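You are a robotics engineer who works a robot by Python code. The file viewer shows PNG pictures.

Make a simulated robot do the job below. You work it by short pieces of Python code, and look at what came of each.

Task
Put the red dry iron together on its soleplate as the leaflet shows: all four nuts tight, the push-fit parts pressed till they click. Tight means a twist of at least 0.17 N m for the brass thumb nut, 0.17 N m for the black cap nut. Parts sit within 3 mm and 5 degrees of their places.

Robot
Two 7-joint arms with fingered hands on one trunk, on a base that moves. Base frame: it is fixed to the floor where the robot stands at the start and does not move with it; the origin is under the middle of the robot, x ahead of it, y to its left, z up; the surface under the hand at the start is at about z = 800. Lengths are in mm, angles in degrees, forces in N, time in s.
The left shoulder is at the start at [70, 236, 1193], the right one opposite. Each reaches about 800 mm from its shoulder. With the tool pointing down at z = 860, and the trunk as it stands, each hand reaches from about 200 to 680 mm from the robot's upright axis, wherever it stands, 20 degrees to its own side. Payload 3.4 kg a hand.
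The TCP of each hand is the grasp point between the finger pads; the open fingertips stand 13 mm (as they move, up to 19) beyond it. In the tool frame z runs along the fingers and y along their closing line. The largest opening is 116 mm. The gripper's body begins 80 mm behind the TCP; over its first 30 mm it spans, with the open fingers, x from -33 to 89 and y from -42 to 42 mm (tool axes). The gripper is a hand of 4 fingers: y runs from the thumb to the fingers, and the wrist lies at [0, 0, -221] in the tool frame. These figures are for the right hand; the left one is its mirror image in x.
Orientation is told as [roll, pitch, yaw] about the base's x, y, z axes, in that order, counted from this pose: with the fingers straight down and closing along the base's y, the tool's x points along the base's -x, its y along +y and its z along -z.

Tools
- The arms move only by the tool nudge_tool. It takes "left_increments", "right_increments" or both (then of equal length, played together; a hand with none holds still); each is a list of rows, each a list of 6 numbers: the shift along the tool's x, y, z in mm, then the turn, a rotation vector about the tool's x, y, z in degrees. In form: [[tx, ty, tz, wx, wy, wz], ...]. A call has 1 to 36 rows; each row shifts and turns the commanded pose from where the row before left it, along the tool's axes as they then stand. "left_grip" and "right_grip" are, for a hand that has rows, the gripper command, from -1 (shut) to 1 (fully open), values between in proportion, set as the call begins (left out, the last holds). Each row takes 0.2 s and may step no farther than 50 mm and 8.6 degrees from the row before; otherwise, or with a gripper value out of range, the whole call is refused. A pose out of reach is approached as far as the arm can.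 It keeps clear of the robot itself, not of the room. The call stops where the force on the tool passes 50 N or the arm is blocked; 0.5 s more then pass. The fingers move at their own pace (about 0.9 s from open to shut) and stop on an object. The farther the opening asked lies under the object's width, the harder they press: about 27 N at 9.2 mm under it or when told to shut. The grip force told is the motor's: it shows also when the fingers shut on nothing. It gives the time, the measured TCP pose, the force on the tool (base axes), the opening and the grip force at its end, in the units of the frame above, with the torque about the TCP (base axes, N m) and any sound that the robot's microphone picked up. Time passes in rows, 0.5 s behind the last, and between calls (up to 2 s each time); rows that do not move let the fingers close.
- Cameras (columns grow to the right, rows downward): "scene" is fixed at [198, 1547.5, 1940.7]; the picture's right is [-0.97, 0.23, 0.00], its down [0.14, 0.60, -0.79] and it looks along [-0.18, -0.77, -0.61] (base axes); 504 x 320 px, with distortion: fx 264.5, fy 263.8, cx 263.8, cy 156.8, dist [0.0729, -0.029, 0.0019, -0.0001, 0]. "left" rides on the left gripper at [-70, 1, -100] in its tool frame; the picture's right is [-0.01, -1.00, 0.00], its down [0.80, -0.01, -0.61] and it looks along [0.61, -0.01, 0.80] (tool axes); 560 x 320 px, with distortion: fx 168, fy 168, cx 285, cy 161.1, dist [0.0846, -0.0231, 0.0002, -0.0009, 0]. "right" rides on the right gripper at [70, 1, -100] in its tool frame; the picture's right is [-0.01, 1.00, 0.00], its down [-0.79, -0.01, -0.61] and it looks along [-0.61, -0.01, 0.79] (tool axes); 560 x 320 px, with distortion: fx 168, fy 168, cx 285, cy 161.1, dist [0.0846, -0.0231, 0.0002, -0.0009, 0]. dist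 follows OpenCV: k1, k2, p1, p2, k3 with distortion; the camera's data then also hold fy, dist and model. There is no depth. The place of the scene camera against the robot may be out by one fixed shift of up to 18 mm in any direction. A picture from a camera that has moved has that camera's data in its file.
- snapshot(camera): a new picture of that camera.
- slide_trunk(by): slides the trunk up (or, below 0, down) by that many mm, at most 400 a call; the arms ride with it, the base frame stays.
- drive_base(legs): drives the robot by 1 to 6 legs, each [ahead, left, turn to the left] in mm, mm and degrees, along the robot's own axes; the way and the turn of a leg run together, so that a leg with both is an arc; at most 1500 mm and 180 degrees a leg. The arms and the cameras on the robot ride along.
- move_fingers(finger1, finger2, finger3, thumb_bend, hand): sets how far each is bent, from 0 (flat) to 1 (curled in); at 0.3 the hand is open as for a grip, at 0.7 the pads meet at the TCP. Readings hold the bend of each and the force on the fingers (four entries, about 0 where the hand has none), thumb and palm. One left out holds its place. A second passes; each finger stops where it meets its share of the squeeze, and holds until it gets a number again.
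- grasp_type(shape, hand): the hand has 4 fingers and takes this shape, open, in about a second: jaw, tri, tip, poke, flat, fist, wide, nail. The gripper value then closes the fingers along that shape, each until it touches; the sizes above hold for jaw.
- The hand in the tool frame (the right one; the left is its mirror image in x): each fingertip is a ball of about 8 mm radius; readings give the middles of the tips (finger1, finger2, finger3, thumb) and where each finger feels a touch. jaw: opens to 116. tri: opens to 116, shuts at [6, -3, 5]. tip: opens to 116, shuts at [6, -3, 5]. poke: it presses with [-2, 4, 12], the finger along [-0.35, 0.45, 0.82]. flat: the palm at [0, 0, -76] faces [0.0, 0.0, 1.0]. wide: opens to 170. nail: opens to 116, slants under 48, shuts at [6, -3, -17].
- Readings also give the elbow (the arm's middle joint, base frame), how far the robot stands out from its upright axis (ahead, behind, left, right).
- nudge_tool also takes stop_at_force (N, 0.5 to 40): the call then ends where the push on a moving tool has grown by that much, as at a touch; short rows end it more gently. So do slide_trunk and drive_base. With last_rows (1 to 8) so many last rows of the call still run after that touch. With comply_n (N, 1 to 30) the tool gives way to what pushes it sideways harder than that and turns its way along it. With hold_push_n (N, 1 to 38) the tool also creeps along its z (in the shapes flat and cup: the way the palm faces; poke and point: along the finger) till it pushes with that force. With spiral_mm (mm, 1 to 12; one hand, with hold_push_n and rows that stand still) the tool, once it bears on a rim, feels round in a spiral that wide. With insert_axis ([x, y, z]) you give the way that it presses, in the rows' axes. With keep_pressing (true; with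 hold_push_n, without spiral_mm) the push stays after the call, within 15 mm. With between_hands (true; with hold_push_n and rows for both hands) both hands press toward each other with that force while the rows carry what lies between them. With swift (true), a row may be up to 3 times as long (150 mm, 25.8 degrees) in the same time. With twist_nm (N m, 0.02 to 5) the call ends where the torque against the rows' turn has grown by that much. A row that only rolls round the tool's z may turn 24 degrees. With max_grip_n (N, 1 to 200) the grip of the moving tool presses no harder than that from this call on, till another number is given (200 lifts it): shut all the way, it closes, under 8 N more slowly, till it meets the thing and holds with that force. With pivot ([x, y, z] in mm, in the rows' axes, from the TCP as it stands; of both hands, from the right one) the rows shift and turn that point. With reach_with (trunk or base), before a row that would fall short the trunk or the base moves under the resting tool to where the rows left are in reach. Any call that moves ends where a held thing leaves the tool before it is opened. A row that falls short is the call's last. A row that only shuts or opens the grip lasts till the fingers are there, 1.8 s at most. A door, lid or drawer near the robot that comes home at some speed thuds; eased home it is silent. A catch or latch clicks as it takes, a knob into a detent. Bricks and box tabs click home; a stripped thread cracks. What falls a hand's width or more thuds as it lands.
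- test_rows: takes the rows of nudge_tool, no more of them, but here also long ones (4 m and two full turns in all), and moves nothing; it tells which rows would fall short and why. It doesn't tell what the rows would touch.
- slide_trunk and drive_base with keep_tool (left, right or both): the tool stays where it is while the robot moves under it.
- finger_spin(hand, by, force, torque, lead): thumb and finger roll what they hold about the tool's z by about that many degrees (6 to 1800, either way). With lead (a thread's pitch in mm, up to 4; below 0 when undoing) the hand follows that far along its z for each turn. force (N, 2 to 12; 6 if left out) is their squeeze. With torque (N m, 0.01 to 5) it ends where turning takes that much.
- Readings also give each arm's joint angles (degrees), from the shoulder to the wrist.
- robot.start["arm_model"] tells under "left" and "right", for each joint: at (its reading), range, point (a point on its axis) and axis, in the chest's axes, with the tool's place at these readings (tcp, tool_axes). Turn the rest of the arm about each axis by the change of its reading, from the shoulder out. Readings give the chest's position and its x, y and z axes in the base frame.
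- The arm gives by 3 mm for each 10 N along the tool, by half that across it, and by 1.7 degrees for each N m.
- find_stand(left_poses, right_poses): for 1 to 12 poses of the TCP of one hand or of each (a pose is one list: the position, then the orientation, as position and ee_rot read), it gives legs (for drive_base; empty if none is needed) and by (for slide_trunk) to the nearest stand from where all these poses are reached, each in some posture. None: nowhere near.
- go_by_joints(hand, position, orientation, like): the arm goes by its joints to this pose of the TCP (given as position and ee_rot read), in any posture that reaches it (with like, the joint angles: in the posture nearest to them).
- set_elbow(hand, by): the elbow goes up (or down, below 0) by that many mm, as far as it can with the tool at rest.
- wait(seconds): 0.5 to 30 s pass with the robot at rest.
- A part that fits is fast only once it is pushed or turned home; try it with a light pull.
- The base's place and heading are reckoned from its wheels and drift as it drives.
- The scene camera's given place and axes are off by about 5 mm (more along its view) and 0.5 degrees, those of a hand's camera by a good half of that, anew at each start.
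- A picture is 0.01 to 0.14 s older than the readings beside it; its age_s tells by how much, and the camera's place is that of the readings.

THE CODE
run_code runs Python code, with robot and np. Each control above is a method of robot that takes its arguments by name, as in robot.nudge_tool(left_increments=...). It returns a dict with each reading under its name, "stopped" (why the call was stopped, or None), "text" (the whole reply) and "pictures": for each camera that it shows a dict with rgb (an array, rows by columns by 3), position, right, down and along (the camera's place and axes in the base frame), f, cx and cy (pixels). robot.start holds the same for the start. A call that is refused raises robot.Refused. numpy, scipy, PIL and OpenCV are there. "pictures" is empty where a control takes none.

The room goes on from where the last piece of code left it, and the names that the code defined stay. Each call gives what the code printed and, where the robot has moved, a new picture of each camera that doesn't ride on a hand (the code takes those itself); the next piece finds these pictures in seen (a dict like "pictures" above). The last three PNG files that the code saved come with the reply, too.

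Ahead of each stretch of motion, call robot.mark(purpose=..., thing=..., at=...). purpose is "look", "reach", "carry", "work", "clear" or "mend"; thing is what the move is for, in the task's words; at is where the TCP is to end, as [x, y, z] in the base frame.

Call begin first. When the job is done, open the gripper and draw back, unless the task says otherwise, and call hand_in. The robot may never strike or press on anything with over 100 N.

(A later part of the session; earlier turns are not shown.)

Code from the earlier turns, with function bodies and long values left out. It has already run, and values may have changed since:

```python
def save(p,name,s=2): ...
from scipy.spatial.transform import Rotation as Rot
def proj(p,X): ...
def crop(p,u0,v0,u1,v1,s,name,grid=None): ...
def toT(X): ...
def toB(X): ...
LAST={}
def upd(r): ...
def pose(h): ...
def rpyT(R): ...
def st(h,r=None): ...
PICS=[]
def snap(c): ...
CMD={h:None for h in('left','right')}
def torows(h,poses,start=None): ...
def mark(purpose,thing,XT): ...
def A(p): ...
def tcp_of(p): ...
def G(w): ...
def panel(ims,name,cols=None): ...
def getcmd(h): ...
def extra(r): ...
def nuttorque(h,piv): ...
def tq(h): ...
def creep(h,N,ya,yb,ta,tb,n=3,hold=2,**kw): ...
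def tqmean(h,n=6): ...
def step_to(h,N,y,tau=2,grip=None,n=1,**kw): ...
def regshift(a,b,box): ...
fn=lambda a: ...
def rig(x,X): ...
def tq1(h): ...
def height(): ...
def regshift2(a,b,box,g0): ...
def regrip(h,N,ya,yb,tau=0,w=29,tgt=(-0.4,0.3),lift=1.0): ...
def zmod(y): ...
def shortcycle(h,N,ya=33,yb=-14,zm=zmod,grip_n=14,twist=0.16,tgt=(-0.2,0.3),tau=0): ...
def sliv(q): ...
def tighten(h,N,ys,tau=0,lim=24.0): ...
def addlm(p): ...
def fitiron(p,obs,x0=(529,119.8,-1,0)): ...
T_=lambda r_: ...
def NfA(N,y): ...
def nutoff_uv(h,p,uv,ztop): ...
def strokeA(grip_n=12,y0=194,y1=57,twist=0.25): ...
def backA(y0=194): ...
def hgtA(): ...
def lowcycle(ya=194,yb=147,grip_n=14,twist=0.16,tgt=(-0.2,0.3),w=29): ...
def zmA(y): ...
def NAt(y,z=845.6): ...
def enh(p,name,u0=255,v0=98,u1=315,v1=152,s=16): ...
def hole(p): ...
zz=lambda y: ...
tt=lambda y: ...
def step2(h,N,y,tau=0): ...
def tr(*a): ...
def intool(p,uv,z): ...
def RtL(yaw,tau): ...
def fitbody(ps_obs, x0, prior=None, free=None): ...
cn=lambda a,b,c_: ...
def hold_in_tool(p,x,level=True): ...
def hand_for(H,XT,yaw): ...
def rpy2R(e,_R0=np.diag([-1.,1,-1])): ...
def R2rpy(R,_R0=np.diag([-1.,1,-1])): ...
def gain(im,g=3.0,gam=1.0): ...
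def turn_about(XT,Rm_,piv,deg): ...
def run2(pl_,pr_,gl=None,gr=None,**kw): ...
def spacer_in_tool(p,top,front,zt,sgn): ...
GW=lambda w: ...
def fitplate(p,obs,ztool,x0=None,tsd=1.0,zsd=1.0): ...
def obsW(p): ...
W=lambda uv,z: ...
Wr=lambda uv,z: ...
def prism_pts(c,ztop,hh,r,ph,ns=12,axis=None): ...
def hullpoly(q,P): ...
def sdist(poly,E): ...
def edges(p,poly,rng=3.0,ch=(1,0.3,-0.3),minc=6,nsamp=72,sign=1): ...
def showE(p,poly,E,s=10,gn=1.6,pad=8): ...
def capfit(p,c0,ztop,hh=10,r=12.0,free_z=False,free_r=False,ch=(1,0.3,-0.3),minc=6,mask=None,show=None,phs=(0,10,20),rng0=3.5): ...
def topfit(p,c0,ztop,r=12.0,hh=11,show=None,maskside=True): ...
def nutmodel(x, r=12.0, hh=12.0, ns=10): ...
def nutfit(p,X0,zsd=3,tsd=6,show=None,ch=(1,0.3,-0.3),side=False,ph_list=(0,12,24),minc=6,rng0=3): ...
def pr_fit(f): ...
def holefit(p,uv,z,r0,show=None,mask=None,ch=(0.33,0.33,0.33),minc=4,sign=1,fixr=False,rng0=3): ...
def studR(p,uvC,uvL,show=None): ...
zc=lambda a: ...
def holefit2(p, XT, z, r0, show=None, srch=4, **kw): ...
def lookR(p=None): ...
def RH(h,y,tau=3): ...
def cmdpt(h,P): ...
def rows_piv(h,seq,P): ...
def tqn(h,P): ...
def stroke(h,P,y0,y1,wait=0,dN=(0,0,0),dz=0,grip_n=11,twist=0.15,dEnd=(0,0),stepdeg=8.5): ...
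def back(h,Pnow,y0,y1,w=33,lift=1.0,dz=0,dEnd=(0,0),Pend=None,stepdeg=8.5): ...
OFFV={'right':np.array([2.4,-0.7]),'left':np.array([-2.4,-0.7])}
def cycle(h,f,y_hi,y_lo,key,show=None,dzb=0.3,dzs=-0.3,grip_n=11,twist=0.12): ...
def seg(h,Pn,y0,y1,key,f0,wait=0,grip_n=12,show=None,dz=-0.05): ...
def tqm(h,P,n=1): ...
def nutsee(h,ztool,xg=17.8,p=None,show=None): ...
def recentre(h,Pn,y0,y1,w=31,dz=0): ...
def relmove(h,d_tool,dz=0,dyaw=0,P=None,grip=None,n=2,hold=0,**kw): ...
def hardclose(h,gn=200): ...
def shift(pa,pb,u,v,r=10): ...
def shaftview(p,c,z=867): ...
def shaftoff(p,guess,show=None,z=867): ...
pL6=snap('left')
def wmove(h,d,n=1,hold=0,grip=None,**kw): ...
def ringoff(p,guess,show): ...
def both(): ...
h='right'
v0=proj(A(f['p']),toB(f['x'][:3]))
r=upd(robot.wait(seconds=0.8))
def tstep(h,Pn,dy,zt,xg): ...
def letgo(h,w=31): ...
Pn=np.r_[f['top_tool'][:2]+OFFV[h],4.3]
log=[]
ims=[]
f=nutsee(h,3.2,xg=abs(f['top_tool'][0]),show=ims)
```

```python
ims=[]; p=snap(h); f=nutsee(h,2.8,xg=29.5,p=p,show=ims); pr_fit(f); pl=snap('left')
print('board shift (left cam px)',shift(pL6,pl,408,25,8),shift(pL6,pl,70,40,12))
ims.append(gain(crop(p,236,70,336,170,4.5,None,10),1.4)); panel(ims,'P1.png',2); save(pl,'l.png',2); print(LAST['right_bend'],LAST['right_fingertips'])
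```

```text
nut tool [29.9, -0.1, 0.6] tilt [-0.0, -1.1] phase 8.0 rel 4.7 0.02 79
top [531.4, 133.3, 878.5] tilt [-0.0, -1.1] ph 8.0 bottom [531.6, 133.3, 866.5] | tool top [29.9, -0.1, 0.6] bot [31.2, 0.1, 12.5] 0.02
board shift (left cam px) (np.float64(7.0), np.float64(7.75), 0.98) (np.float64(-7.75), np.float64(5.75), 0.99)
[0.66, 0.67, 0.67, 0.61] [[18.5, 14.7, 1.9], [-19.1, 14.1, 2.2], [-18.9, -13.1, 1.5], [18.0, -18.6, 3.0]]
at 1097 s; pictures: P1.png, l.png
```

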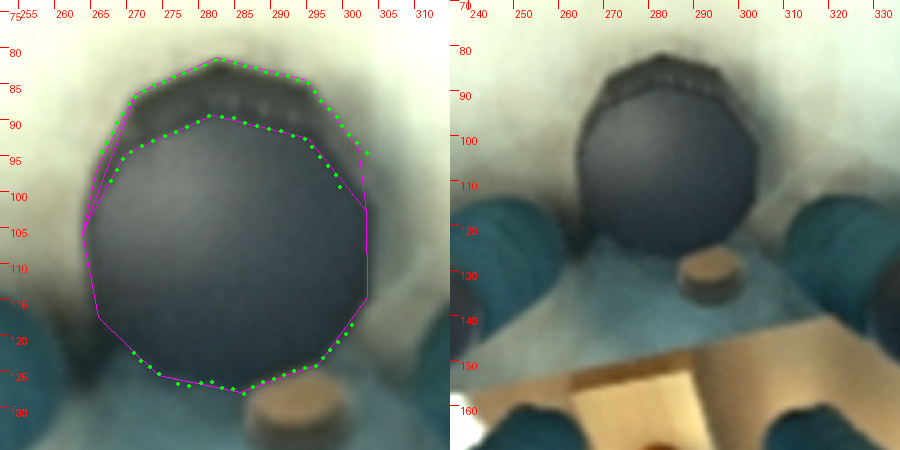

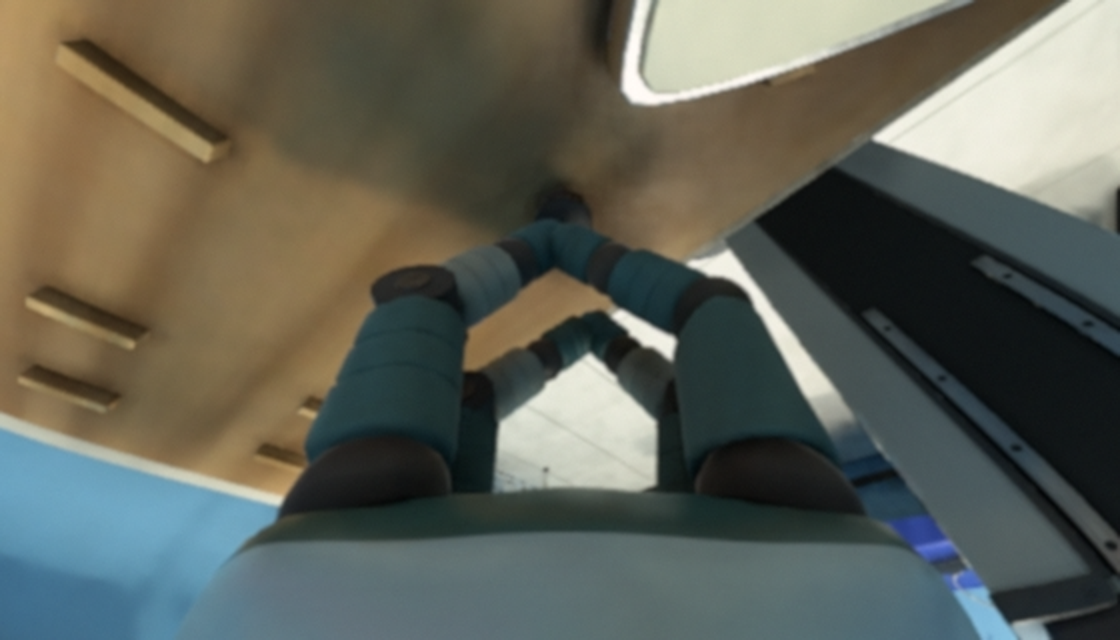

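```python
mark('mend','black cap nut',[528,115,884])
relmove(h,[29.9-17.0,-0.1-1.0],dz=0.3,dyaw=4.5,n=3,grip=G(31))
ims=[]; f=nutsee(h,3.0,xg=17.0,show=ims); print(proj(A(f['p']),toB(f['x'][:3])),LAST['right_bend']); panel(ims+[gain(crop(f['p'],236,80,336,180,4.5,None,10),1.5)],'P1.png',2)
```

```text
right t 1098.4 T [529. 123. 884.] rpyT [  -0.2   -6.1 -100.5] F [-0.4 -0.1  0. ] Tq [-0.01, 0.03, 0.02] w 31.4 ff 0.1 [0.1, 0.1, 0.1, 0.0, 0.0, 0.1] q [68.0, 34.0, -102.0, 124.0, -118.0, 87.0, -75.0] stopped None
   nut tool [10.5, 1.9, 3.3] tilt [-0.5, -0.0] phase 7.1 rel 35.5 0.035 61
[287.4 137.2] [0.59, 0.6, 0.6, 0.59]
at 1098 s; pictures: scene, P1.png
```

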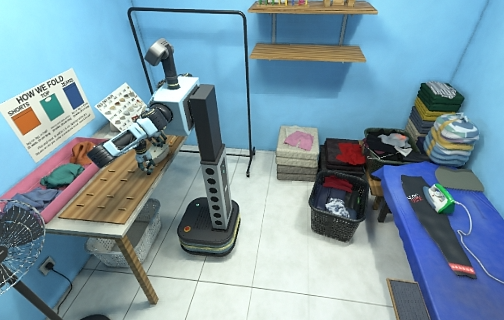

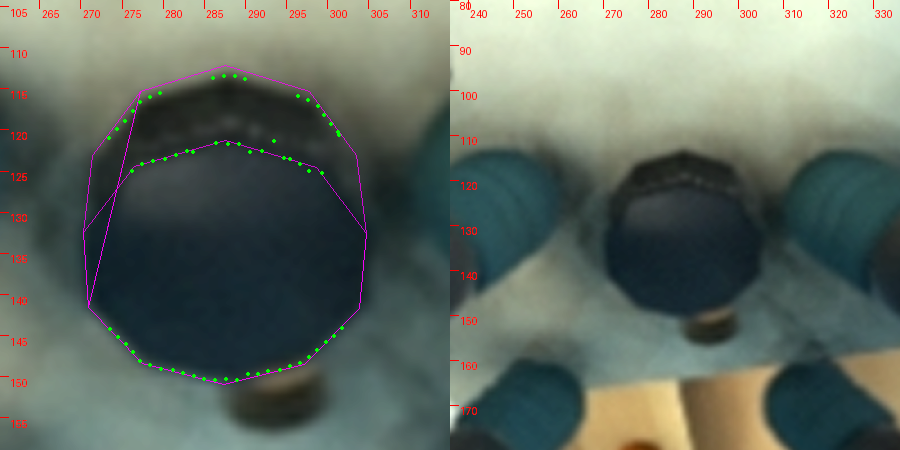

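```python
f=nutsee(h,3.2,xg=10.2,p=f['p']); e=f['top_tool'][:2]-[17.0,1.0]
relmove(h,e*0.93,n=2)
ims=[]; f=nutsee(h,3.0,xg=17.0,show=ims); print(proj(A(f['p']),toB(f['x'][:3])),LAST['right_bend']); panel(ims+[gain(crop(f['p'],236,80,336,180,4.5,None,10),1.5)],'P1.png',2); print(toT(getcmd(h)[0]),toT(pose(h)[0]))
```

```text
nut tool [9.1, 1.9, 5.7] tilt [-1.9, -0.2] phase 5.8 rel 34.2 0.015 73
right t 1099.3 T [528.4 116.6 883.9] rpyT [  -0.1   -6.  -100. ] F [-0.6 -0.5  0.8] Tq [-0.03, -0.01, 0.0] w 31.4 ff 0.2 [0.0, 0.0, 0.0, 0.0, 0.0, 0.0] q [68.0, 35.0, -103.0, 125.0, -118.0, 86.0, -76.0] stopped None
   nut tool [17.0, 0.7, 4.0] tilt [-0.9, -0.6] phase 7.2 rel 35.2 0.011 75
[285.5 127.9] [0.59, 0.6, 0.6, 0.59]
[529.1 117.4 884.1] [528.4 116.6 883.9]
at 1099 s; pictures: scene, P1.png
```

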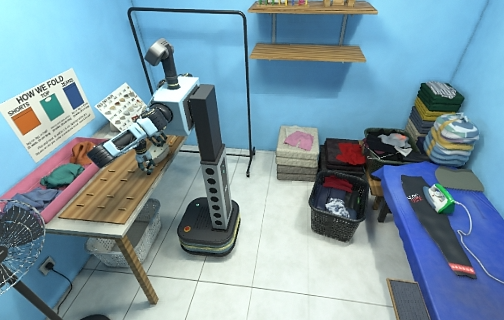

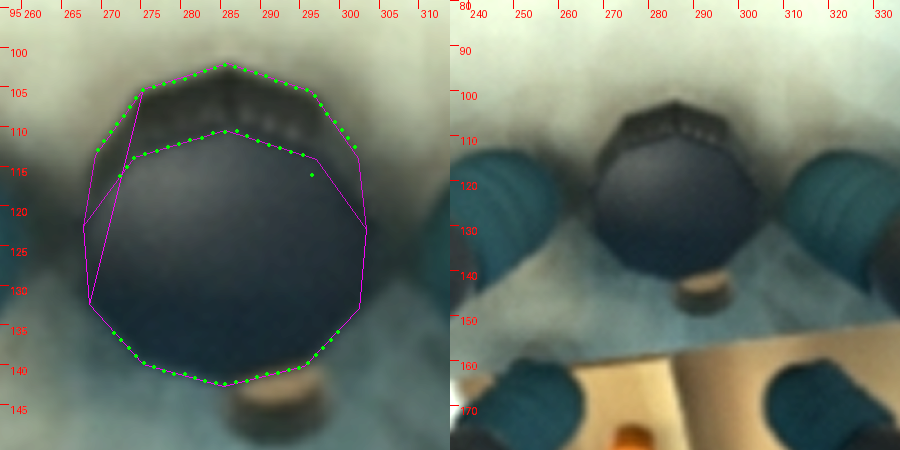

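```python
relmove(h,[0.9,0],dz=-0.2,n=1); pa=snap(h); LAST.pop('right_touch',None)
r=upd(robot.move_fingers(finger1=0.85,thumb_bend=0.85,hand='right')); CMD[h]=None; pb=snap(h); st(h); extra(r); print(LAST['right_bend'],LAST['right_fingertips'],LAST.get('right_touch'))
ims=[]
for p in (pa,pb): f=nutsee(h,3.4,xg=16.3,p=p); print(proj(A(p),toB(f['x'][:3]))); ims.append(gain(crop(p,226,80,346,200,4.5,None,10),1.5))
panel(ims,'P1.png',2)
```

```text
right t 1099.9 T [530.  117.5 884.7] rpyT [  -0.2   -6.1 -100. ] F [ 0.1  0.5 -0.3] Tq [0.0, -0.01, -0.02] w 31.4 ff 0.0 [0.0, 0.0, 0.0, 0.0, 0.1, 0.0] q [68.0, 35.0, -103.0, 124.0, -118.0, 86.0, -76.0] stopped None
right t 1100.9 T [526.4 117.1 884.5] rpyT [ -0.3  -6.2 -99.6] F [-10.1   1.8   0.6] Tq [-0.01, -0.04, 0.19] w 18.6 ff 15.8 [11.7, 0.1, 0.0, 0.1, 21.1, 0.0] q [68.0, 35.0, -103.0, 125.0, -118.0, 86.0, -76.0] stopped None
[0.61, 0.6, 0.6, 0.65] [[18.3, 21.2, 3.8], [-19.8, 23.5, 3.4], [-19.4, -22.8, 5.1], [18.2, -12.0, 3.8]] [[19.4, 15.9, 3.6], None, None, [18.2, -7.9, 2.4]]
   nut tool [16.9, -0.0, 3.7] tilt [-0.8, -0.5] phase 6.8 rel 34.8 0.012 78
[284.5 128.3]
   nut tool [16.5, 4.7, 3.8] tilt [-1.0, -0.6] phase 6.7 rel 34.3 0.01 75
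[291.6 128.7]
at 1101 s; pictures: scene, P1.png
```

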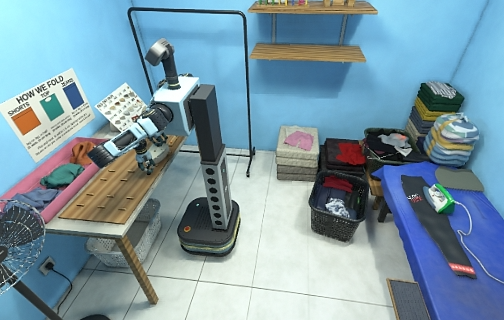

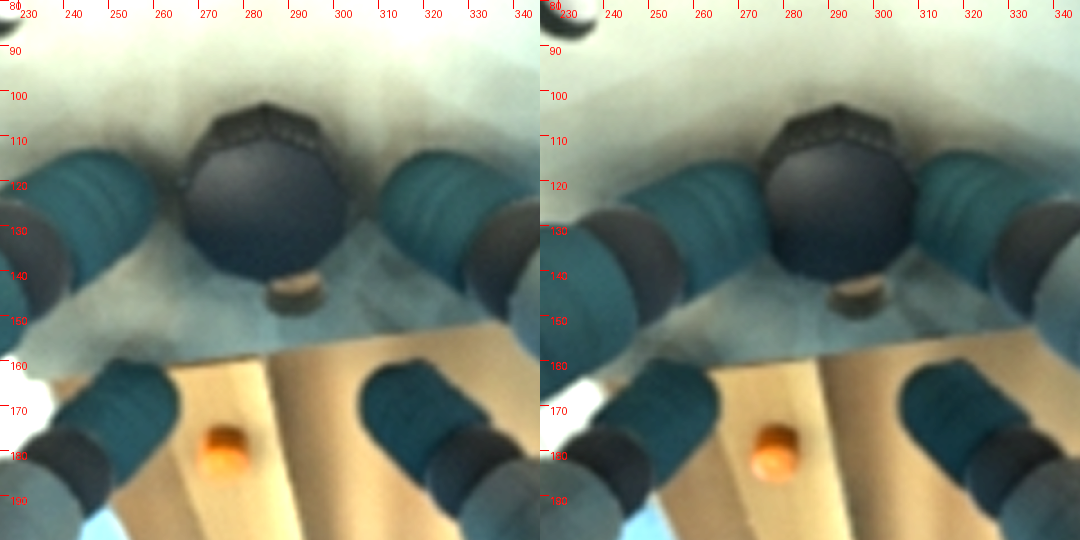

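```python
letgo(h,34)
f=nutsee(h,3.6,xg=16.5); 
if f['n']<55:
    t,R=tcp_of(f['p']); f2=nutfit(f['p'],toT(t+R@[16.5,3.5,3.6]),ch=(0.3,0.4,0.3),tsd=1.5,zsd=1.5); pr_fit(f2); f['top_tool']=f2['top_tool']; f['x']=f2['x']
print(toT(getcmd(h)[0]),toT(pose(h)[0]))
Pn=np.r_[f['top_tool'][:2]+OFFV[h],4.3]; ph=f['x'][5]; y0=rpyT(getcmd(h)[1])[2]; y1=ph-180+0.5; print(Pn,y0,y1)
N0_=cmdpt(h,Pn); Pe=np.array([16.4+1.3,0,4.3]); n=9; poses=[]
for k in range(1,n+1):
    R_=RH(h,y0+(y1-y0)*k/n,6+k/n); poses.append((toB(N0_+[0,0,min(1,k/2,(n-k)/2)*1.2+0.1*k/n])-R_@(Pn+(Pe-Pn)*min(1,k/3)),R_))
r=upd(robot.nudge_tool(right_increments=torows(h,poses,start=getcmd(h)))); CMD[h]=None; st(h); extra(r)
ims=[]; f=nutsee(h,3.6,xg=16.5,show=ims); print(proj(A(f['p']),toB(f['x'][:3]))); panel(ims+[gain(crop(f['p'],236,80,336,180,4.5,None,10),1.5)],'P1.png',2); save(f['p'],'r.png',2)
```

```text
right t 1102.1 T [530.2 118.  885.1] rpyT [  -0.3   -6.1 -100. ] F [-1.2 -0.5 -0.4] Tq [-0.01, 0.01, 0.02] w 30.7 ff 0.0 [0.0, 0.0, 0.0, 0.0, 1.1, 0.1] q [68.0, 35.0, -103.0, 125.0, -118.0, 86.0, -76.0] stopped None
   nut tool [16.5, 0.2, 4.5] tilt [-0.7, -0.3] phase 6.9 rel 34.8 0.01 76
[529.6 117.7 883.8] [530.2 118.  885.1]
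[17.8 -0.8  4.3] -100.13351837720376 -172.59840812341568
right t 1104.5 T [513.9 132.9 885.4] rpyT [  -0.3   -6.9 -172.6] F [-1.8  2.1 -0.2] Tq [-0.01, 0.02, 0.05] w 31.0 ff 0.0 [0.1, 0.0, 0.1, 0.1, 2.1, 0.1] q [57.0, 37.0, -91.0, 124.0, -117.0, 88.0, -10.0] stopped None
   nut tool [16.3, 1.1, 4.9] tilt [0.2, 1.4] phase 6.7 rel 35.3 0.011 65
[286.1 128.3]
at 1105 s; pictures: scene, P1.png, r.png
```

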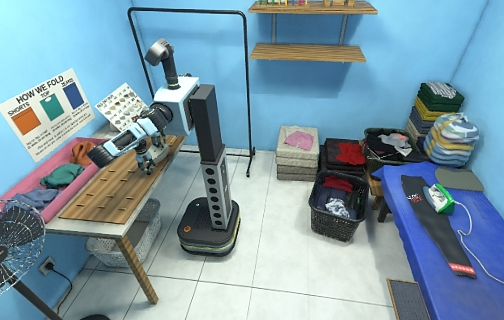

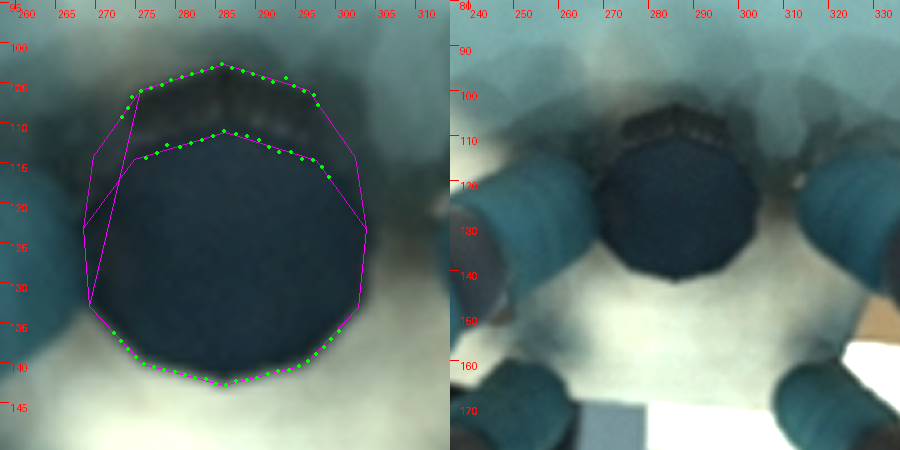

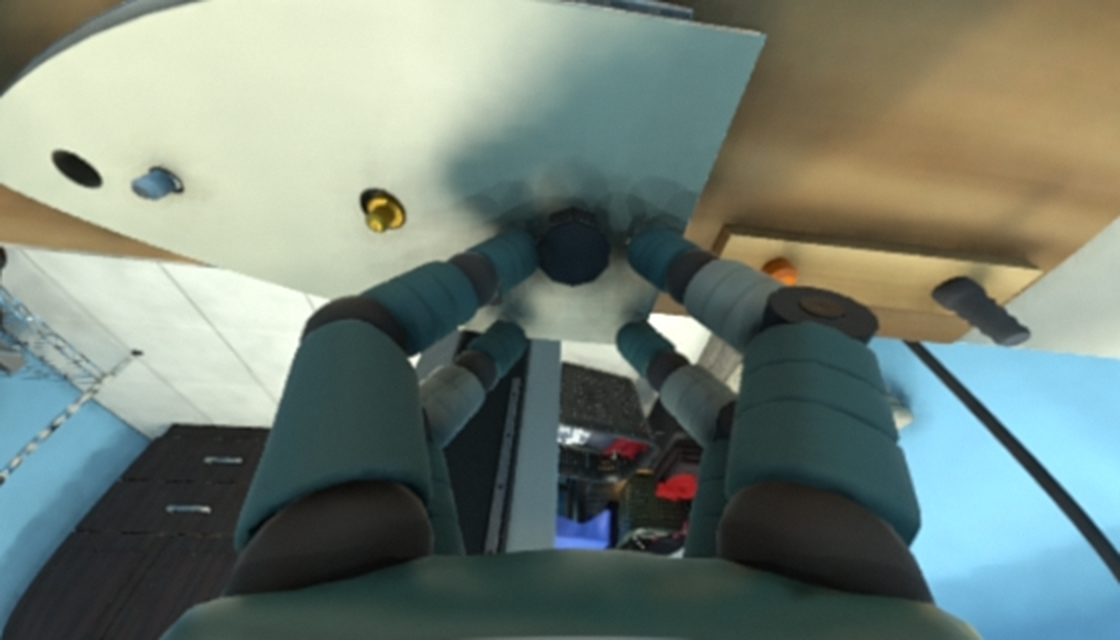

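```python
mark('work','black cap nut',toT(pose(h)[0]))
def tighten(h,f,dz=-0.7,steps=(12,7,7),twist=0.25,Tgoal=0.22):
    Pn=np.r_[f['top_tool'][:2]+OFFV[h],4.3]; p0=f['p']; uv=proj(A(p0),toB(f['x'][:3])); u0,v0=int(round(uv[0])),int(round(uv[1]))
    def off(p):   # quick: the nut's far rim along its middle column
        g=p['rgb'].astype(float).mean(2)[v0+4:v0+26,u0-3:u0+4].mean(1); g2=p['rgb'].astype(float).mean(2)[v0-36:v0-14,u0-2:u0+3].mean(1)
        a=np.diff(g); k=np.argmax(a); w=np.clip(a-0.5*a[k],0,None); return (w*np.arange(len(a))).sum()/w.sum()
    o0=off(p0); out=[]; pics=[]
    Rt=pose(h)[1]; d=(Rt.T@[0,0,dz]).tolist()
    r=upd(robot.nudge_tool(**{h+'_increments':[d+[0,0,0]]+[[0]*6]*5,h+'_grip':-1},max_grip_n=200)); extra(r)
    for i in range(3):
        if min(LAST[h+'_finger forces'][0],LAST[h+'_finger forces'][4])>19: break
        r=upd(robot.wait(seconds=0.5)); extra(r)
    p=snap(h); pics.append(p); e=off(p)-o0; out.append(('closed',LAST['clock'],round(e,1),toT(LAST[h+'_force']),LAST[h+'_finger forces']))
    if abs(e)<2.6:
        pc,Rc=getcmd(h)
        for dy in steps:
            n=int(np.ceil(dy/4)); poses=[]
            for k in range(1,n+1):
                Rn_=Rot.from_euler('z',-dy*k/n,degrees=True).as_matrix()@Rc; poses.append((pc+Rc@Pn-Rn_@Pn,Rn_))
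            r=upd(robot.nudge_tool(**{h+'_increments':torows(h,poses,start=(pc,Rc))},twist_nm=twist)); pc,Rc=poses[-1]; T0=nuttorque(h,Pn); p=snap(h); pics.append(p); e=off(p)-o0
            out.append((LAST['clock'],'yaw',round(rpyT(pose(h)[1])[2],1),'T',T0,'shift px',round(e,1),toT(LAST[h+'_force']),LAST[h+'_finger forces'],r['stopped'])); extra(r)
            if r['stopped'] or T0>Tgoal or abs(e)>3.5 or np.hypot(*LAST[h+'_force'][:2])>8: break
    letgo(h,36); pics.append(snap(h))
    for o in out: print(o)
    return pics
pics=tighten(h,f)
panel([gain(crop(p,246,90,326,170,4.5,None,10),1.5) for p in pics],'P1.png',5)
for p in pics: f=nutsee(h,3.6,xg=16.5,p=p)
```

```text
right t 1110.0 T [515.1 133.6 885. ] rpyT [  -0.3   -6.9 -172.7] F [-0.7  0.4  0.6] Tq [-0.01, 0.01, -0.02] w 36.9 ff 0.1 [0.1, 0.0, 0.1, 0.0, 0.1, 0.1] q [57.0, 37.0, -91.0, 124.0, -118.0, 88.0, -10.0] stopped None
('closed', 1108.6, np.float64(2.9), array([ 1.6, -1. , -0.9]), [13.3, 0.1, 0.0, 0.0, 12.5, 0.1])
   nut tool [14.2, -0.3, 4.4] tilt [-0.4, 1.8] phase 6.3 rel 35.0 0.012 67
   nut tool [14.9, 0.1, 4.5] tilt [0.9, 2.0] phase 6.6 rel 35.2 0.014 73
at 1110 s; pictures: scene, P1.png
```

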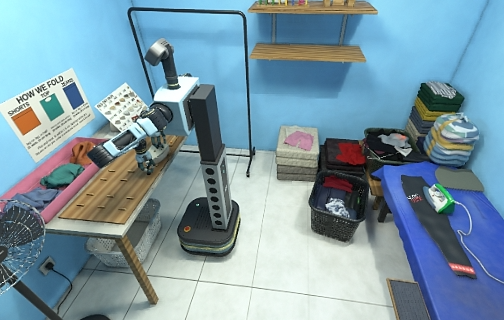

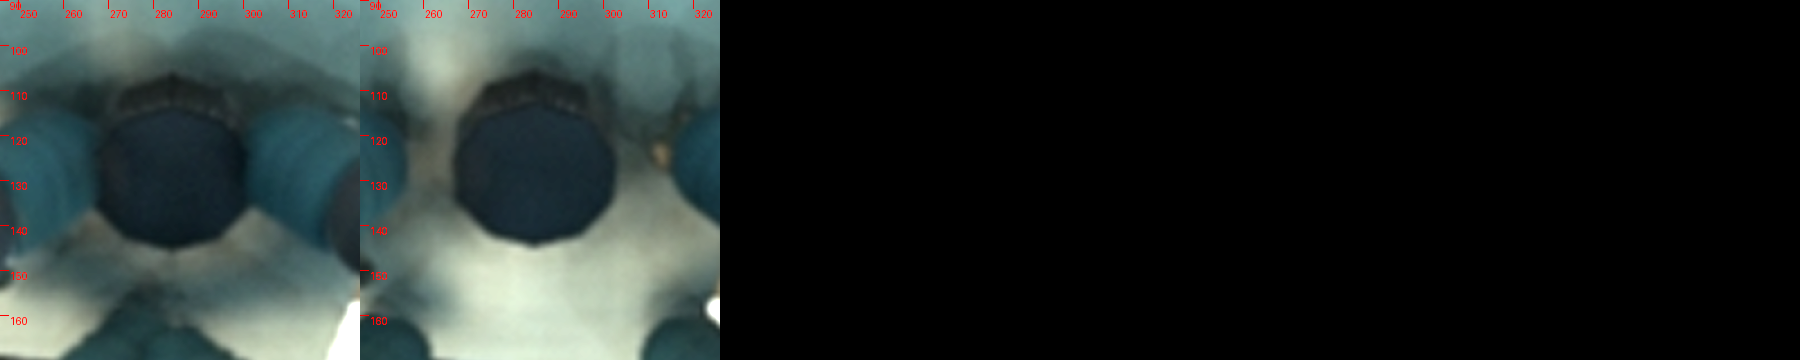

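```python
mark('mend','black cap nut',toT(pose(h)[0])+[-2.5,0,-1.3])
relmove(h,[(14.9-17.6)*0.92,0.1-0.9],dz=-1.3,n=2,grip=G(31))
ims=[]; f=nutsee(h,3.2,xg=17.5,show=ims); print(proj(A(f['p']),toB(f['x'][:3])),LAST['right_fingertips']); panel(ims+[gain(crop(f['p'],236,80,336,180,4.5,None,10),1.5)],'P1.png',2)
```

```text
right t 1111.1 T [513.8 133.9 882.9] rpyT [  -0.4   -6.8 -172.7] F [-0.7 -0.2  5.7] Tq [0.17, -0.11, 0.0] w 30.6 ff 0.2 [0.0, 0.1, 0.0, 0.0, 0.8, 0.0] q [56.0, 37.0, -92.0, 124.0, -118.0, 88.0, -9.0] stopped None
   nut tool [16.9, 1.6, 3.6] tilt [0.8, 1.4] phase 6.0 rel 34.6 0.013 70
[286.9 128.3] [[19.7, 22.7, 5.3], [-18.8, 23.1, 4.5], [-18.7, -22.8, 3.0], [18.1, -22.8, 4.7]]
at 1111 s; pictures: scene, P1.png
```

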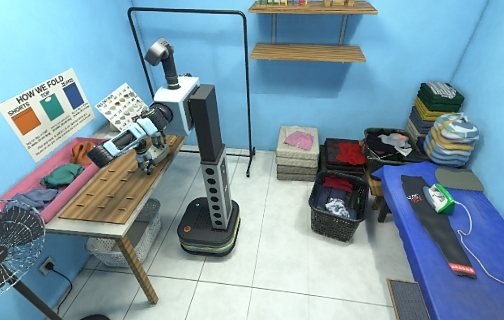

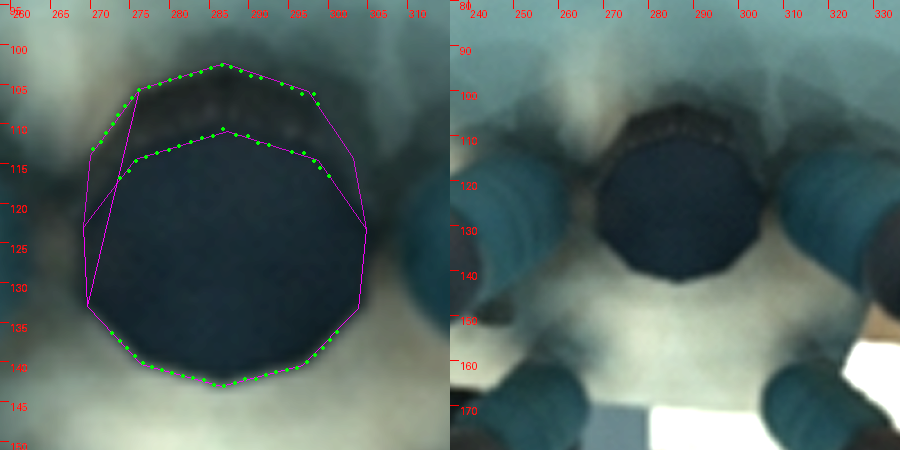

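```python
mark('work','black cap nut',toT(pose(h)[0]))
pics=tighten(h,f,dz=0.2)
panel([gain(crop(p,246,90,326,170,4.5,None,10),1.5) for p in pics],'P1.png',5)
for p in pics: f=nutsee(h,3.2,xg=17.5,p=p)
```

```text
right t 1118.5 T [513.7 139.  881.9] rpyT [  0.3  -6.9 161.8] F [-0.5 -1.3 -1.6] Tq [0.02, 0.05, 0.0] w 28.0 ff 0.0 [8.9, 0.0, 0.0, 0.1, 7.5, 0.0] q [52.0, 38.0, -88.0, 124.0, -120.0, 88.0, 14.0] stopped None
('closed', 1113.0, np.float64(-1.0), array([ 0. , -2. ,  0.8]), [24.8, 0.0, 0.0, 0.1, 24.6, 0.0])
(1114.5, 'yaw', np.float64(175.5), 'T', 0.165, 'shift px', np.float64(-1.3), array([-1.9, -1.2, -0.3]), [25.0, 0.1, 0.1, 0.0, 26.4, 0.0], None)
(1115.6, 'yaw', np.float64(168.5), 'T', -0.011, 'shift px', np.float64(-0.9), array([-4.4, -2.4, 17. ]), [27.8, 0.0, 0.1, 0.0, 29.0, 0.0], None)
(1116.6, 'yaw', np.float64(161.9), 'T', 0.11, 'shift px', np.float64(-1.0), array([-3.7, -0.5,  0.2]), [31.8, 0.0, 0.0, 0.0, 28.9, 0.0], None)
   nut tool [17.8, -0.1, 3.0] tilt [0.4, 1.5] phase 6.5 rel 35.2 0.013 61
   nut tool [18.0, -0.2, 3.0] tilt [0.4, 1.6] phase 34.1 rel 2.6 0.015 66
   nut tool [18.0, -0.3, 2.5] tilt [1.4, 1.2] phase 25.8 rel 1.3 0.015 63
   nut tool [18.1, -0.5, 2.3] tilt [0.0, 1.9] phase 21.7 rel 3.8 0.012 55
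   nut tool [16.9, -1.1, 1.8] tilt [0.6, 1.8] phase 20.7 rel 3.0 0.01 58
at 1119 s; pictures: scene, P1.png
```

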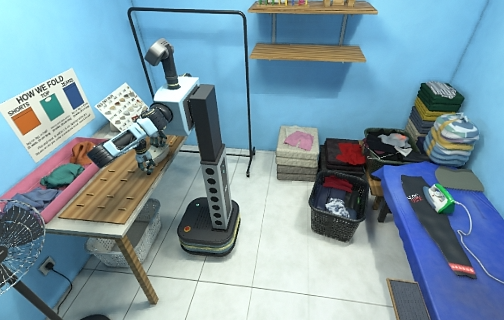

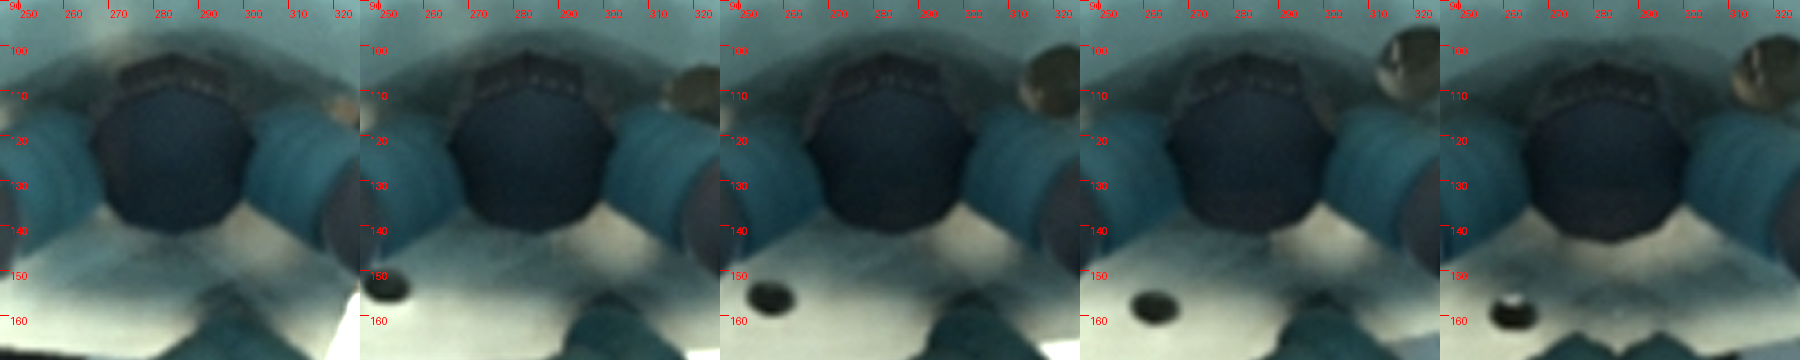

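```python
r=upd(robot.wait(seconds=0.5)); st(h); extra(r)
ims=[]; f=nutsee(h,3.0,xg=17.2,show=ims); print(proj(A(f['p']),toB(f['x'][:3])),LAST['right_fingertips']); o=ringoff(f['p'],[533,193],ims); panel([ims[0],ims[1].resize((450,450)),gain(crop(f['p'],236,80,336,180,4.5,None,10),1.5)],'P1.png',3)
```

```text
right t 1119.8 T [513.7 139.3 883.7] rpyT [  0.2  -6.8 161.8] F [-0.2 -1.  13.1] Tq [-0.04, -0.28, 0.01] w 36.8 ff 0.1 [0.0, 0.0, 0.0, 0.0, 0.0, 0.1] q [52.0, 38.0, -88.0, 124.0, -120.0, 88.0, 14.0] stopped None
   nut tool [16.5, 0.1, 3.8] tilt [0.0, 1.7] phase 20.5 rel 2.7 0.008 63
[284.7 128.8] [[19.4, 25.3, 5.2], [-18.6, 25.8, 4.0], [-19.0, -25.8, 4.6], [18.8, -26.0, 4.5]]
hole [528.2 194.9  10.1] shaft off -0.8 -1.7
at 1120 s; pictures: scene, P1.png
```

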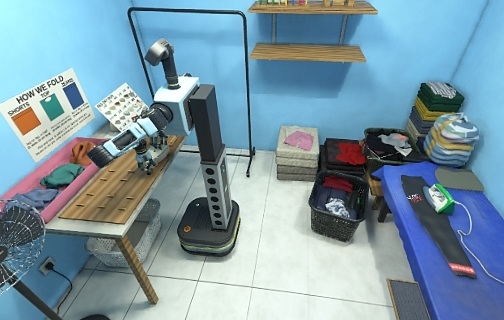

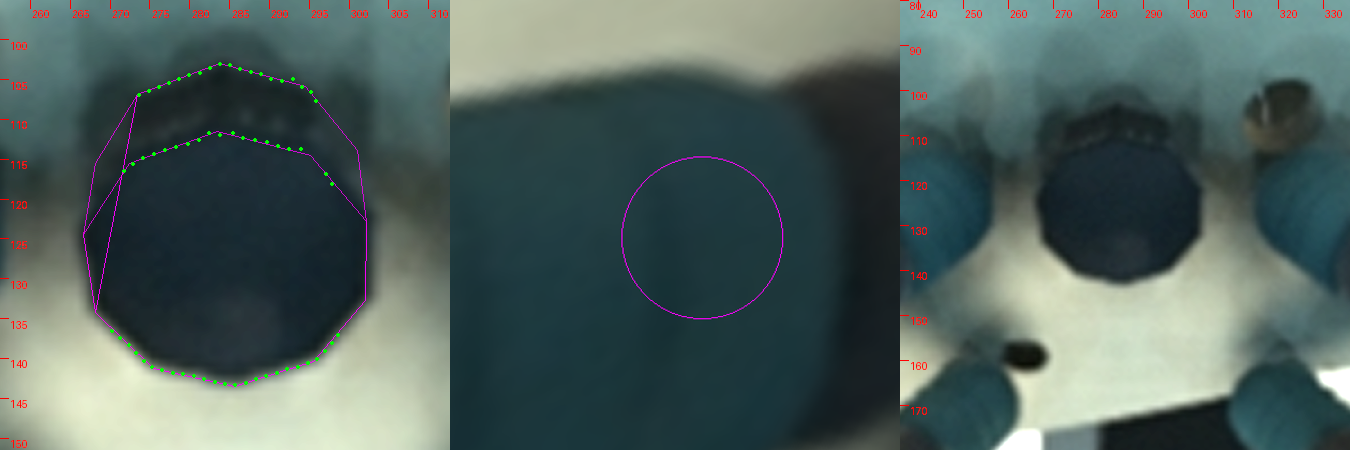

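```python
relmove(h,[-0.8,-0.6],dz=2.4,dyaw=2.5,n=2,grip=G(31))
ims=[]; f=nutsee(h,3.4,xg=17.2,show=ims); print(proj(A(f['p']),toB(f['x'][:3])),toT(getcmd(h)[0]))
```

```text
right t 1121.2 T [513.2 139.2 884.2] rpyT [ -0.2  -7.  163.6] F [-0.4  0.7  0.3] Tq [-0.04, -0.01, -0.02] w 32.2 ff 0.0 [0.1, 0.0, 0.0, 0.0, 0.0, 0.1] q [52.0, 38.0, -88.0, 125.0, -120.0, 88.0, 12.0] stopped stopped in row 2 (right hand): the held thing left the tool; the commanded pose is now the measured one
   nut tool [17.0, 0.6, 4.3] tilt [-0.1, 1.9] phase 20.1 rel 0.5 0.01 66
[285.4 127.7] [513.  140.3 882.7]
at 1122 s; pictures: scene
```

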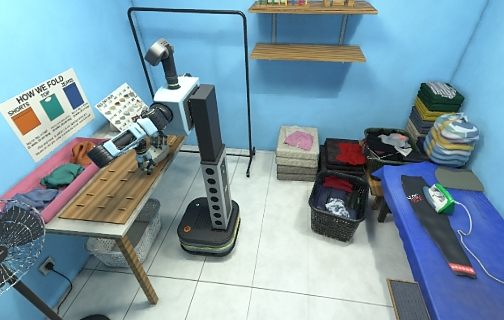

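```python
pics=tighten(h,f,dz=-1.1,steps=(10,7,7,7,7,7),twist=0.26,Tgoal=0.22)
panel([gain(crop(p,246,90,326,170,3,None,10),1.5) for p in pics],'P1.png',8)
for p in pics: f=nutsee(h,3.0,xg=17.5,p=p)
```

```text
right t 1131.6 T [511.4 146.8 883.6] rpyT [  0.2  -7.2 146.4] F [-0.9  0.  16.5] Tq [0.12, -0.45, -0.06] w 33.9 ff 0.1 [0.3, 0.0, 0.0, 0.0, 0.6, 0.0] q [50.0, 38.0, -85.0, 125.0, -122.0, 88.0, 29.0] stopped None
('closed', 1126.4, np.float64(-0.3), array([-0.8,  0.1,  0.5]), [24.4, 0.1, 0.0, 0.1, 26.8, 0.1])
(1127.9, 'yaw', np.float64(153.5), 'T', -0.187, 'shift px', np.float64(-3.2), array([-3.3,  2. , 14.2]), [23.9, 0.1, 0.0, 0.0, 25.5, 0.0], None)
(1129.1, 'yaw', np.float64(146.5), 'T', -0.038, 'shift px', np.float64(-6.5), array([-8.3,  4.4,  5.8]), [30.7, 0.1, 0.0, 0.0, 25.8, 0.0], None)
   nut tool [18.3, 0.2, 2.4] tilt [0.8, 1.1] phase 19.8 rel 0.2 0.013 56
   nut tool [21.0, 0.2, 2.0] tilt [1.3, 1.6] phase 18.6 rel 9.1 0.018 64
   nut tool [23.9, 0.9, 0.7] tilt [0.7, 0.3] phase 18.9 rel 16.5 0.027 63
   nut tool [22.8, 0.5, 3.5] tilt [0.4, 1.3] phase 19.0 rel 16.5 0.014 74
at 1132 s; pictures: scene, P1.png
```

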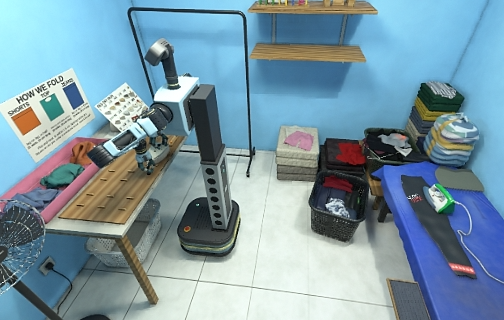

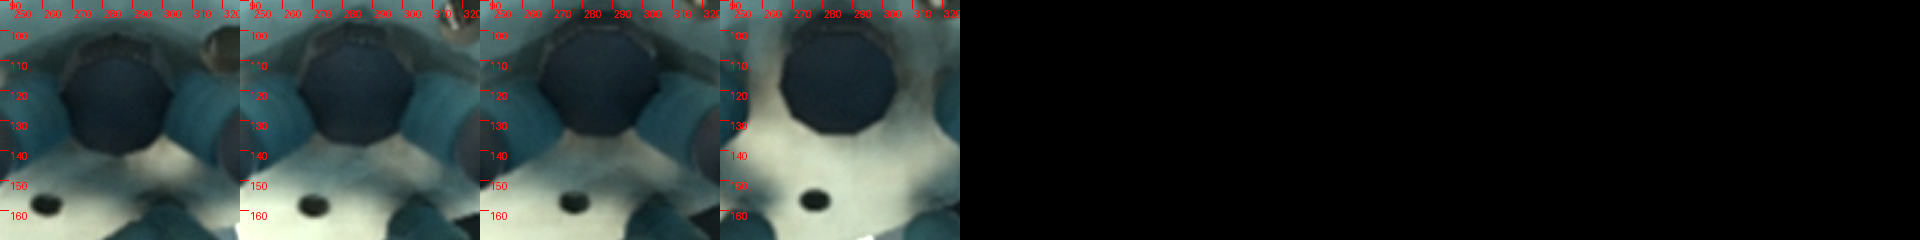

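```python
mark('mend','black cap nut',toT(pose(h)[0])+[5,-3,1])
Pn=np.r_[f['top_tool'][:2]+OFFV[h],4.3]; Pe=np.array([16.8+1.3,0,4.3]); N0_=cmdpt(h,Pn); zc_=cmdpt(h,Pe)[2]; y0=rpyT(getcmd(h)[1])[2]; y1=163.0; poses=[]
for k,(a_,z_) in enumerate(((0,3.0),(0.3,4.2),(0.7,4.2),(1,3.6),(1,3.0))):
    R_=RH(h,y0+(y1-y0)*a_,7); P_=Pn+(Pe-Pn)*a_; X=toB(N0_)-R_@P_; X[2]+=zc_+z_-(X+R_@Pe)[2]; poses.append((X,R_))
r=upd(robot.nudge_tool(right_increments=torows(h,poses,start=getcmd(h)))); CMD[h]=None; st(h); extra(r)
ims=[]; f=nutsee(h,3.6,xg=17,show=ims); print(proj(A(f['p']),toB(f['x'][:3]))); panel(ims+[gain(crop(f['p'],236,80,336,180,4.5,None,10),1.5)],'P1.png',2); save(f['p'],'r.png',2)
```

```text
right t 1133.5 T [518.  136.8 885. ] rpyT [  0.4  -7.1 163. ] F [-0.1 -0.1  1.1] Tq [-0.01, -0.03, 0.04] w 34.3 ff 0.1 [0.1, 0.1, 0.1, 0.0, 0.2, 0.1] q [53.0, 38.0, -87.0, 124.0, -119.0, 88.0, 12.0] stopped None
   nut tool [12.2, 0.6, 5.6] tilt [1.1, 2.4] phase 17.3 rel 34.3 0.012 68
[285.5 133.3]
at 1133 s; pictures: scene, P1.png, r.png
```

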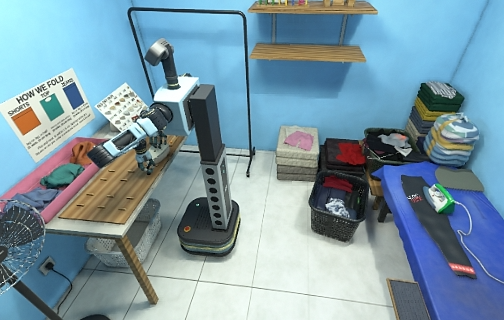

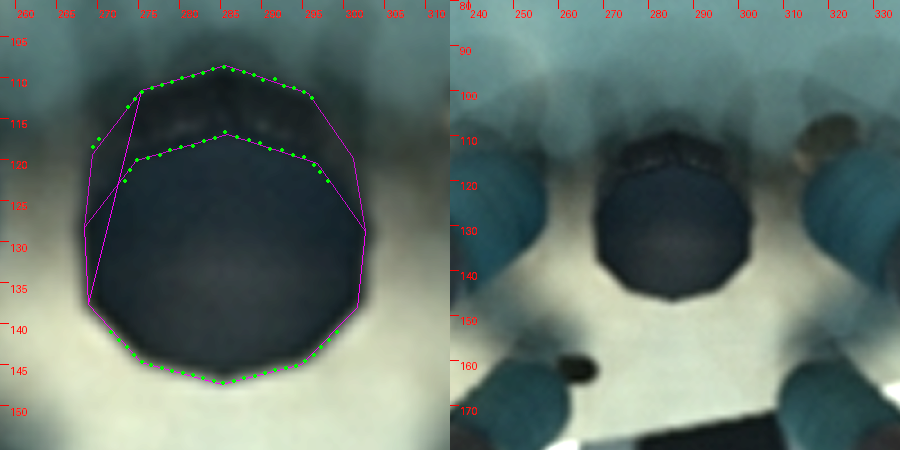

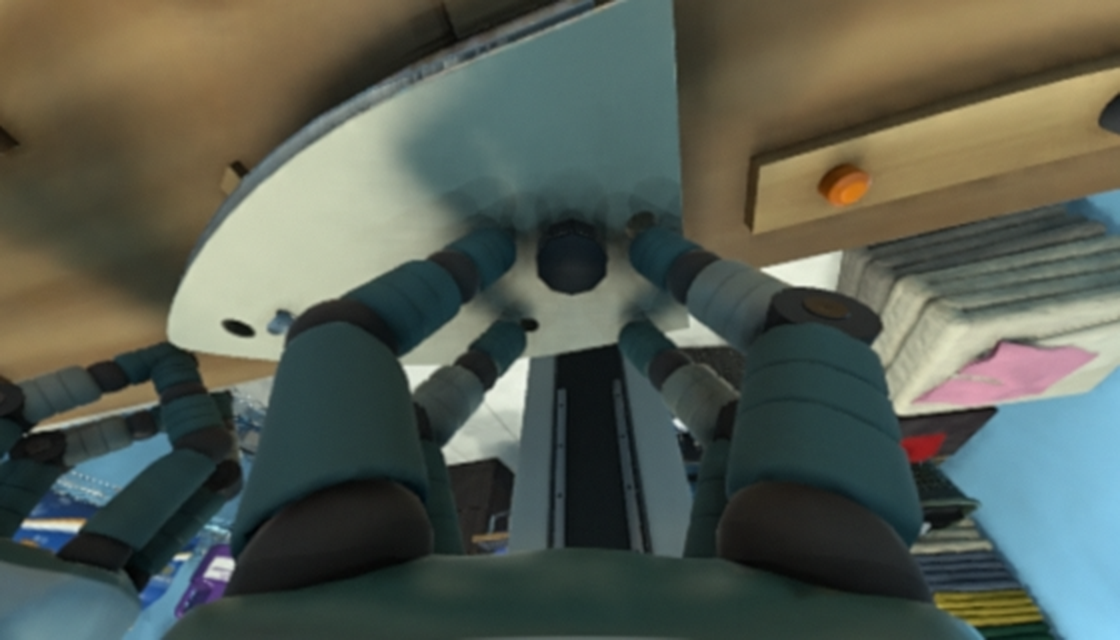

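```python
relmove(h,[(12.3-16.8)*0.95,0.6-0.8],dz=-1.0,dyaw=-1.0,n=2,grip=G(31))
ims=[]; f=nutsee(h,3.6,xg=17,show=ims); print(proj(A(f['p']),toB(f['x'][:3])))
```

```text
right t 1134.4 T [512.7 137.2 884.9] rpyT [  0.   -7.1 161.9] F [0.2 0.1 5.8] Tq [0.19, -0.21, -0.01] w 30.4 ff 0.1 [0.1, 0.0, 0.0, 0.0, 0.1, 0.0] q [52.0, 38.0, -88.0, 125.0, -120.0, 88.0, 14.0] stopped None
   nut tool [17.6, -0.1, 4.0] tilt [-0.1, 2.0] phase 18.4 rel 0.5 0.012 64
[284.4 127.1]
at 1134 s; pictures: scene
```

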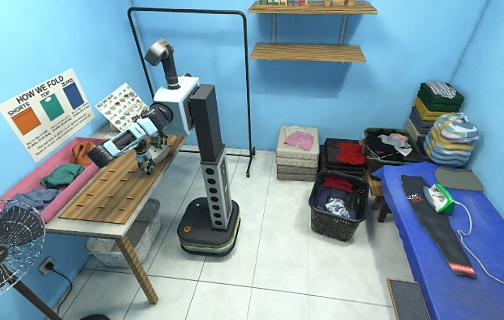

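```python
relmove(h,[0.9,-0.7],dz=0.8,n=1)
f=nutsee(h,4.0,xg=16.8); v0=proj(A(f['p']),toB(f['x'][:3])); print(v0); assert 127.6<v0[1]<129.6
def pinch_hard(h,dz=0):
    Rt=pose(h)[1]; d=(Rt.T@[0,0,dz]).tolist()
    r=upd(robot.nudge_tool(**{h+'_increments':[d+[0,0,0]]+[[0]*6]*5,h+'_grip':-1},max_grip_n=200)); extra(r)
    for i in range(3):
        if min(LAST[h+'_finger forces'][0],LAST[h+'_finger forces'][4])>19: break
        r=upd(robot.wait(seconds=0.5)); extra(r)
    st(h); pa=snap(h)
    r=upd(robot.move_fingers(finger2=0.58,finger3=0.58,hand=h)); CMD[h]=None; pb=snap(h); st(h); extra(r); print(LAST[h+'_bend'],LAST[h+'_fingertips']); return pa,pb
pa,pb=pinch_hard(h,-0.3)
panel([gain(crop(p,226,80,346,200,4.5,None,10),1.5) for p in (pa,pb)],'P1.png',2)
```

```text
right t 1135.1 T [514.9 139.1 885.3] rpyT [  0.   -7.1 161.9] F [-0.3 -0.   2.5] Tq [0.12, -0.13, 0.03] w 30.2 ff 0.1 [0.1, 0.1, 0.0, 0.0, 0.0, 0.1] q [52.0, 38.0, -87.0, 125.0, -120.0, 88.0, 14.0] stopped None
   nut tool [15.6, 1.0, 4.8] tilt [0.5, 1.7] phase 19.2 rel 1.3 0.011 64
[286.  129.3]
right t 1137.4 T [515.8 138.2 883. ] rpyT [  0.4  -7.1 161.9] F [1.2 0.1 9.6] Tq [-0.25, -0.23, -0.08] w 13.9 ff 27.2 [24.4, 0.0, 0.1, 0.0, 26.4, 0.0] q [52.0, 38.0, -87.0, 124.0, -120.0, 88.0, 14.0] stopped None
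right t 1138.6 T [516.3 138.3 883.1] rpyT [  0.1  -7.  162. ] F [ 2.2 -1.  10.5] Tq [0.11, -0.38, 0.0] w 17.6 ff 24.2 [24.4, 0.0, 0.1, 0.0, 24.6, 0.0] q [52.0, 38.0, -87.0, 124.0, -120.0, 88.0, 13.0] stopped None
[0.64, 0.57, 0.61, 0.64] [[18.8, 17.1, 4.2], [-19.7, 26.3, 5.3], [-19.6, -22.3, 4.2], [17.8, -16.0, 4.5]]
at 1139 s; pictures: scene, P1.png
```

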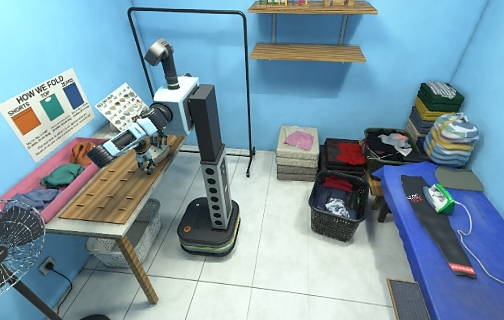

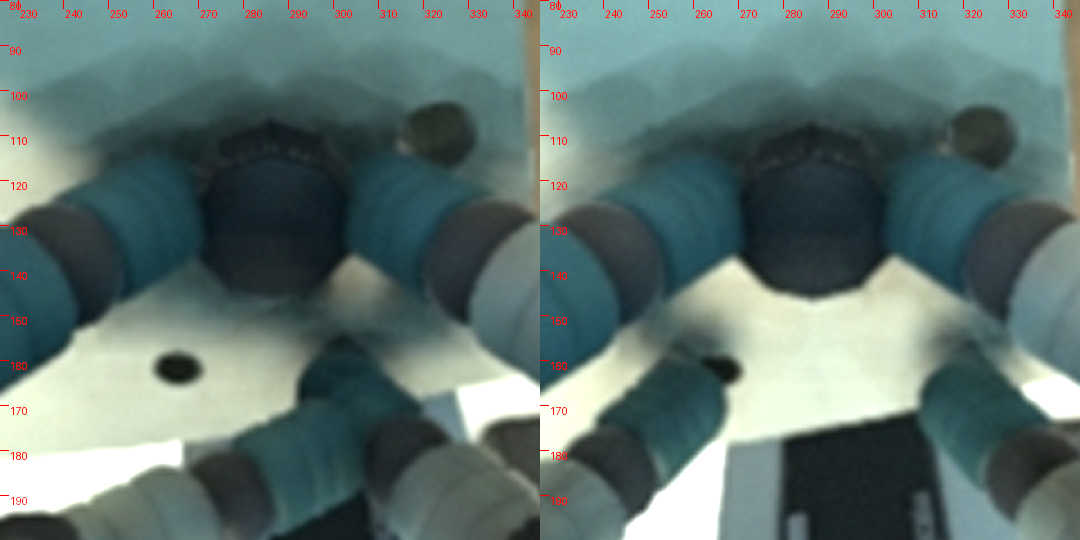

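```python
def nutv(h,zt=3.8,xg=17,p=None):
    f=nutsee(h,zt,xg=xg,p=p); uv=proj(A(f['p']),toB(f['x'][:3])); f['uv']=uv; print('   px',uv); return f
relmove(h,[0,0],dz=1.5,n=1,hold=2,grip=G(29))
f=nutv(h,4.2,14.5)
relmove(h,[-(f['uv'][1]-128.2)*0.72,(f['uv'][0]-285.6)*0.6],dz=0,n=1,hold=2)
f=nutv(h,4.2,16.8)
```

```text
right t 1139.5 T [514.6 138.6 884.3] rpyT [  0.2  -7.1 161.9] F [0.1 0.1 0.2] Tq [-0.04, 0.04, -0.01] w 26.1 ff 0.0 [0.4, 0.0, 0.0, 0.1, 0.6, 0.0] q [52.0, 38.0, -87.0, 124.0, -119.0, 88.0, 14.0] stopped None
   nut tool [15.1, 1.1, 5.0] tilt [1.2, 2.2] phase 17.9 rel 35.9 0.008 60
   px [286.2 129.9]
right t 1140.3 T [513.3 138.8 885.4] rpyT [  0.2  -7.1 161.9] F [ 1.3  1.1 -0.6] Tq [-0.01, 0.04, -0.01] w 27.2 ff 0.0 [0.6, 0.0, 0.0, 0.0, 1.2, 0.1] q [52.0, 38.0, -87.0, 125.0, -119.0, 88.0, 14.0] stopped None
   nut tool [15.8, 0.9, 5.4] tilt [-0.3, 1.9] phase 18.3 rel 0.4 0.013 65
   px [285.8 128.6]
at 1140 s; pictures: scene
```

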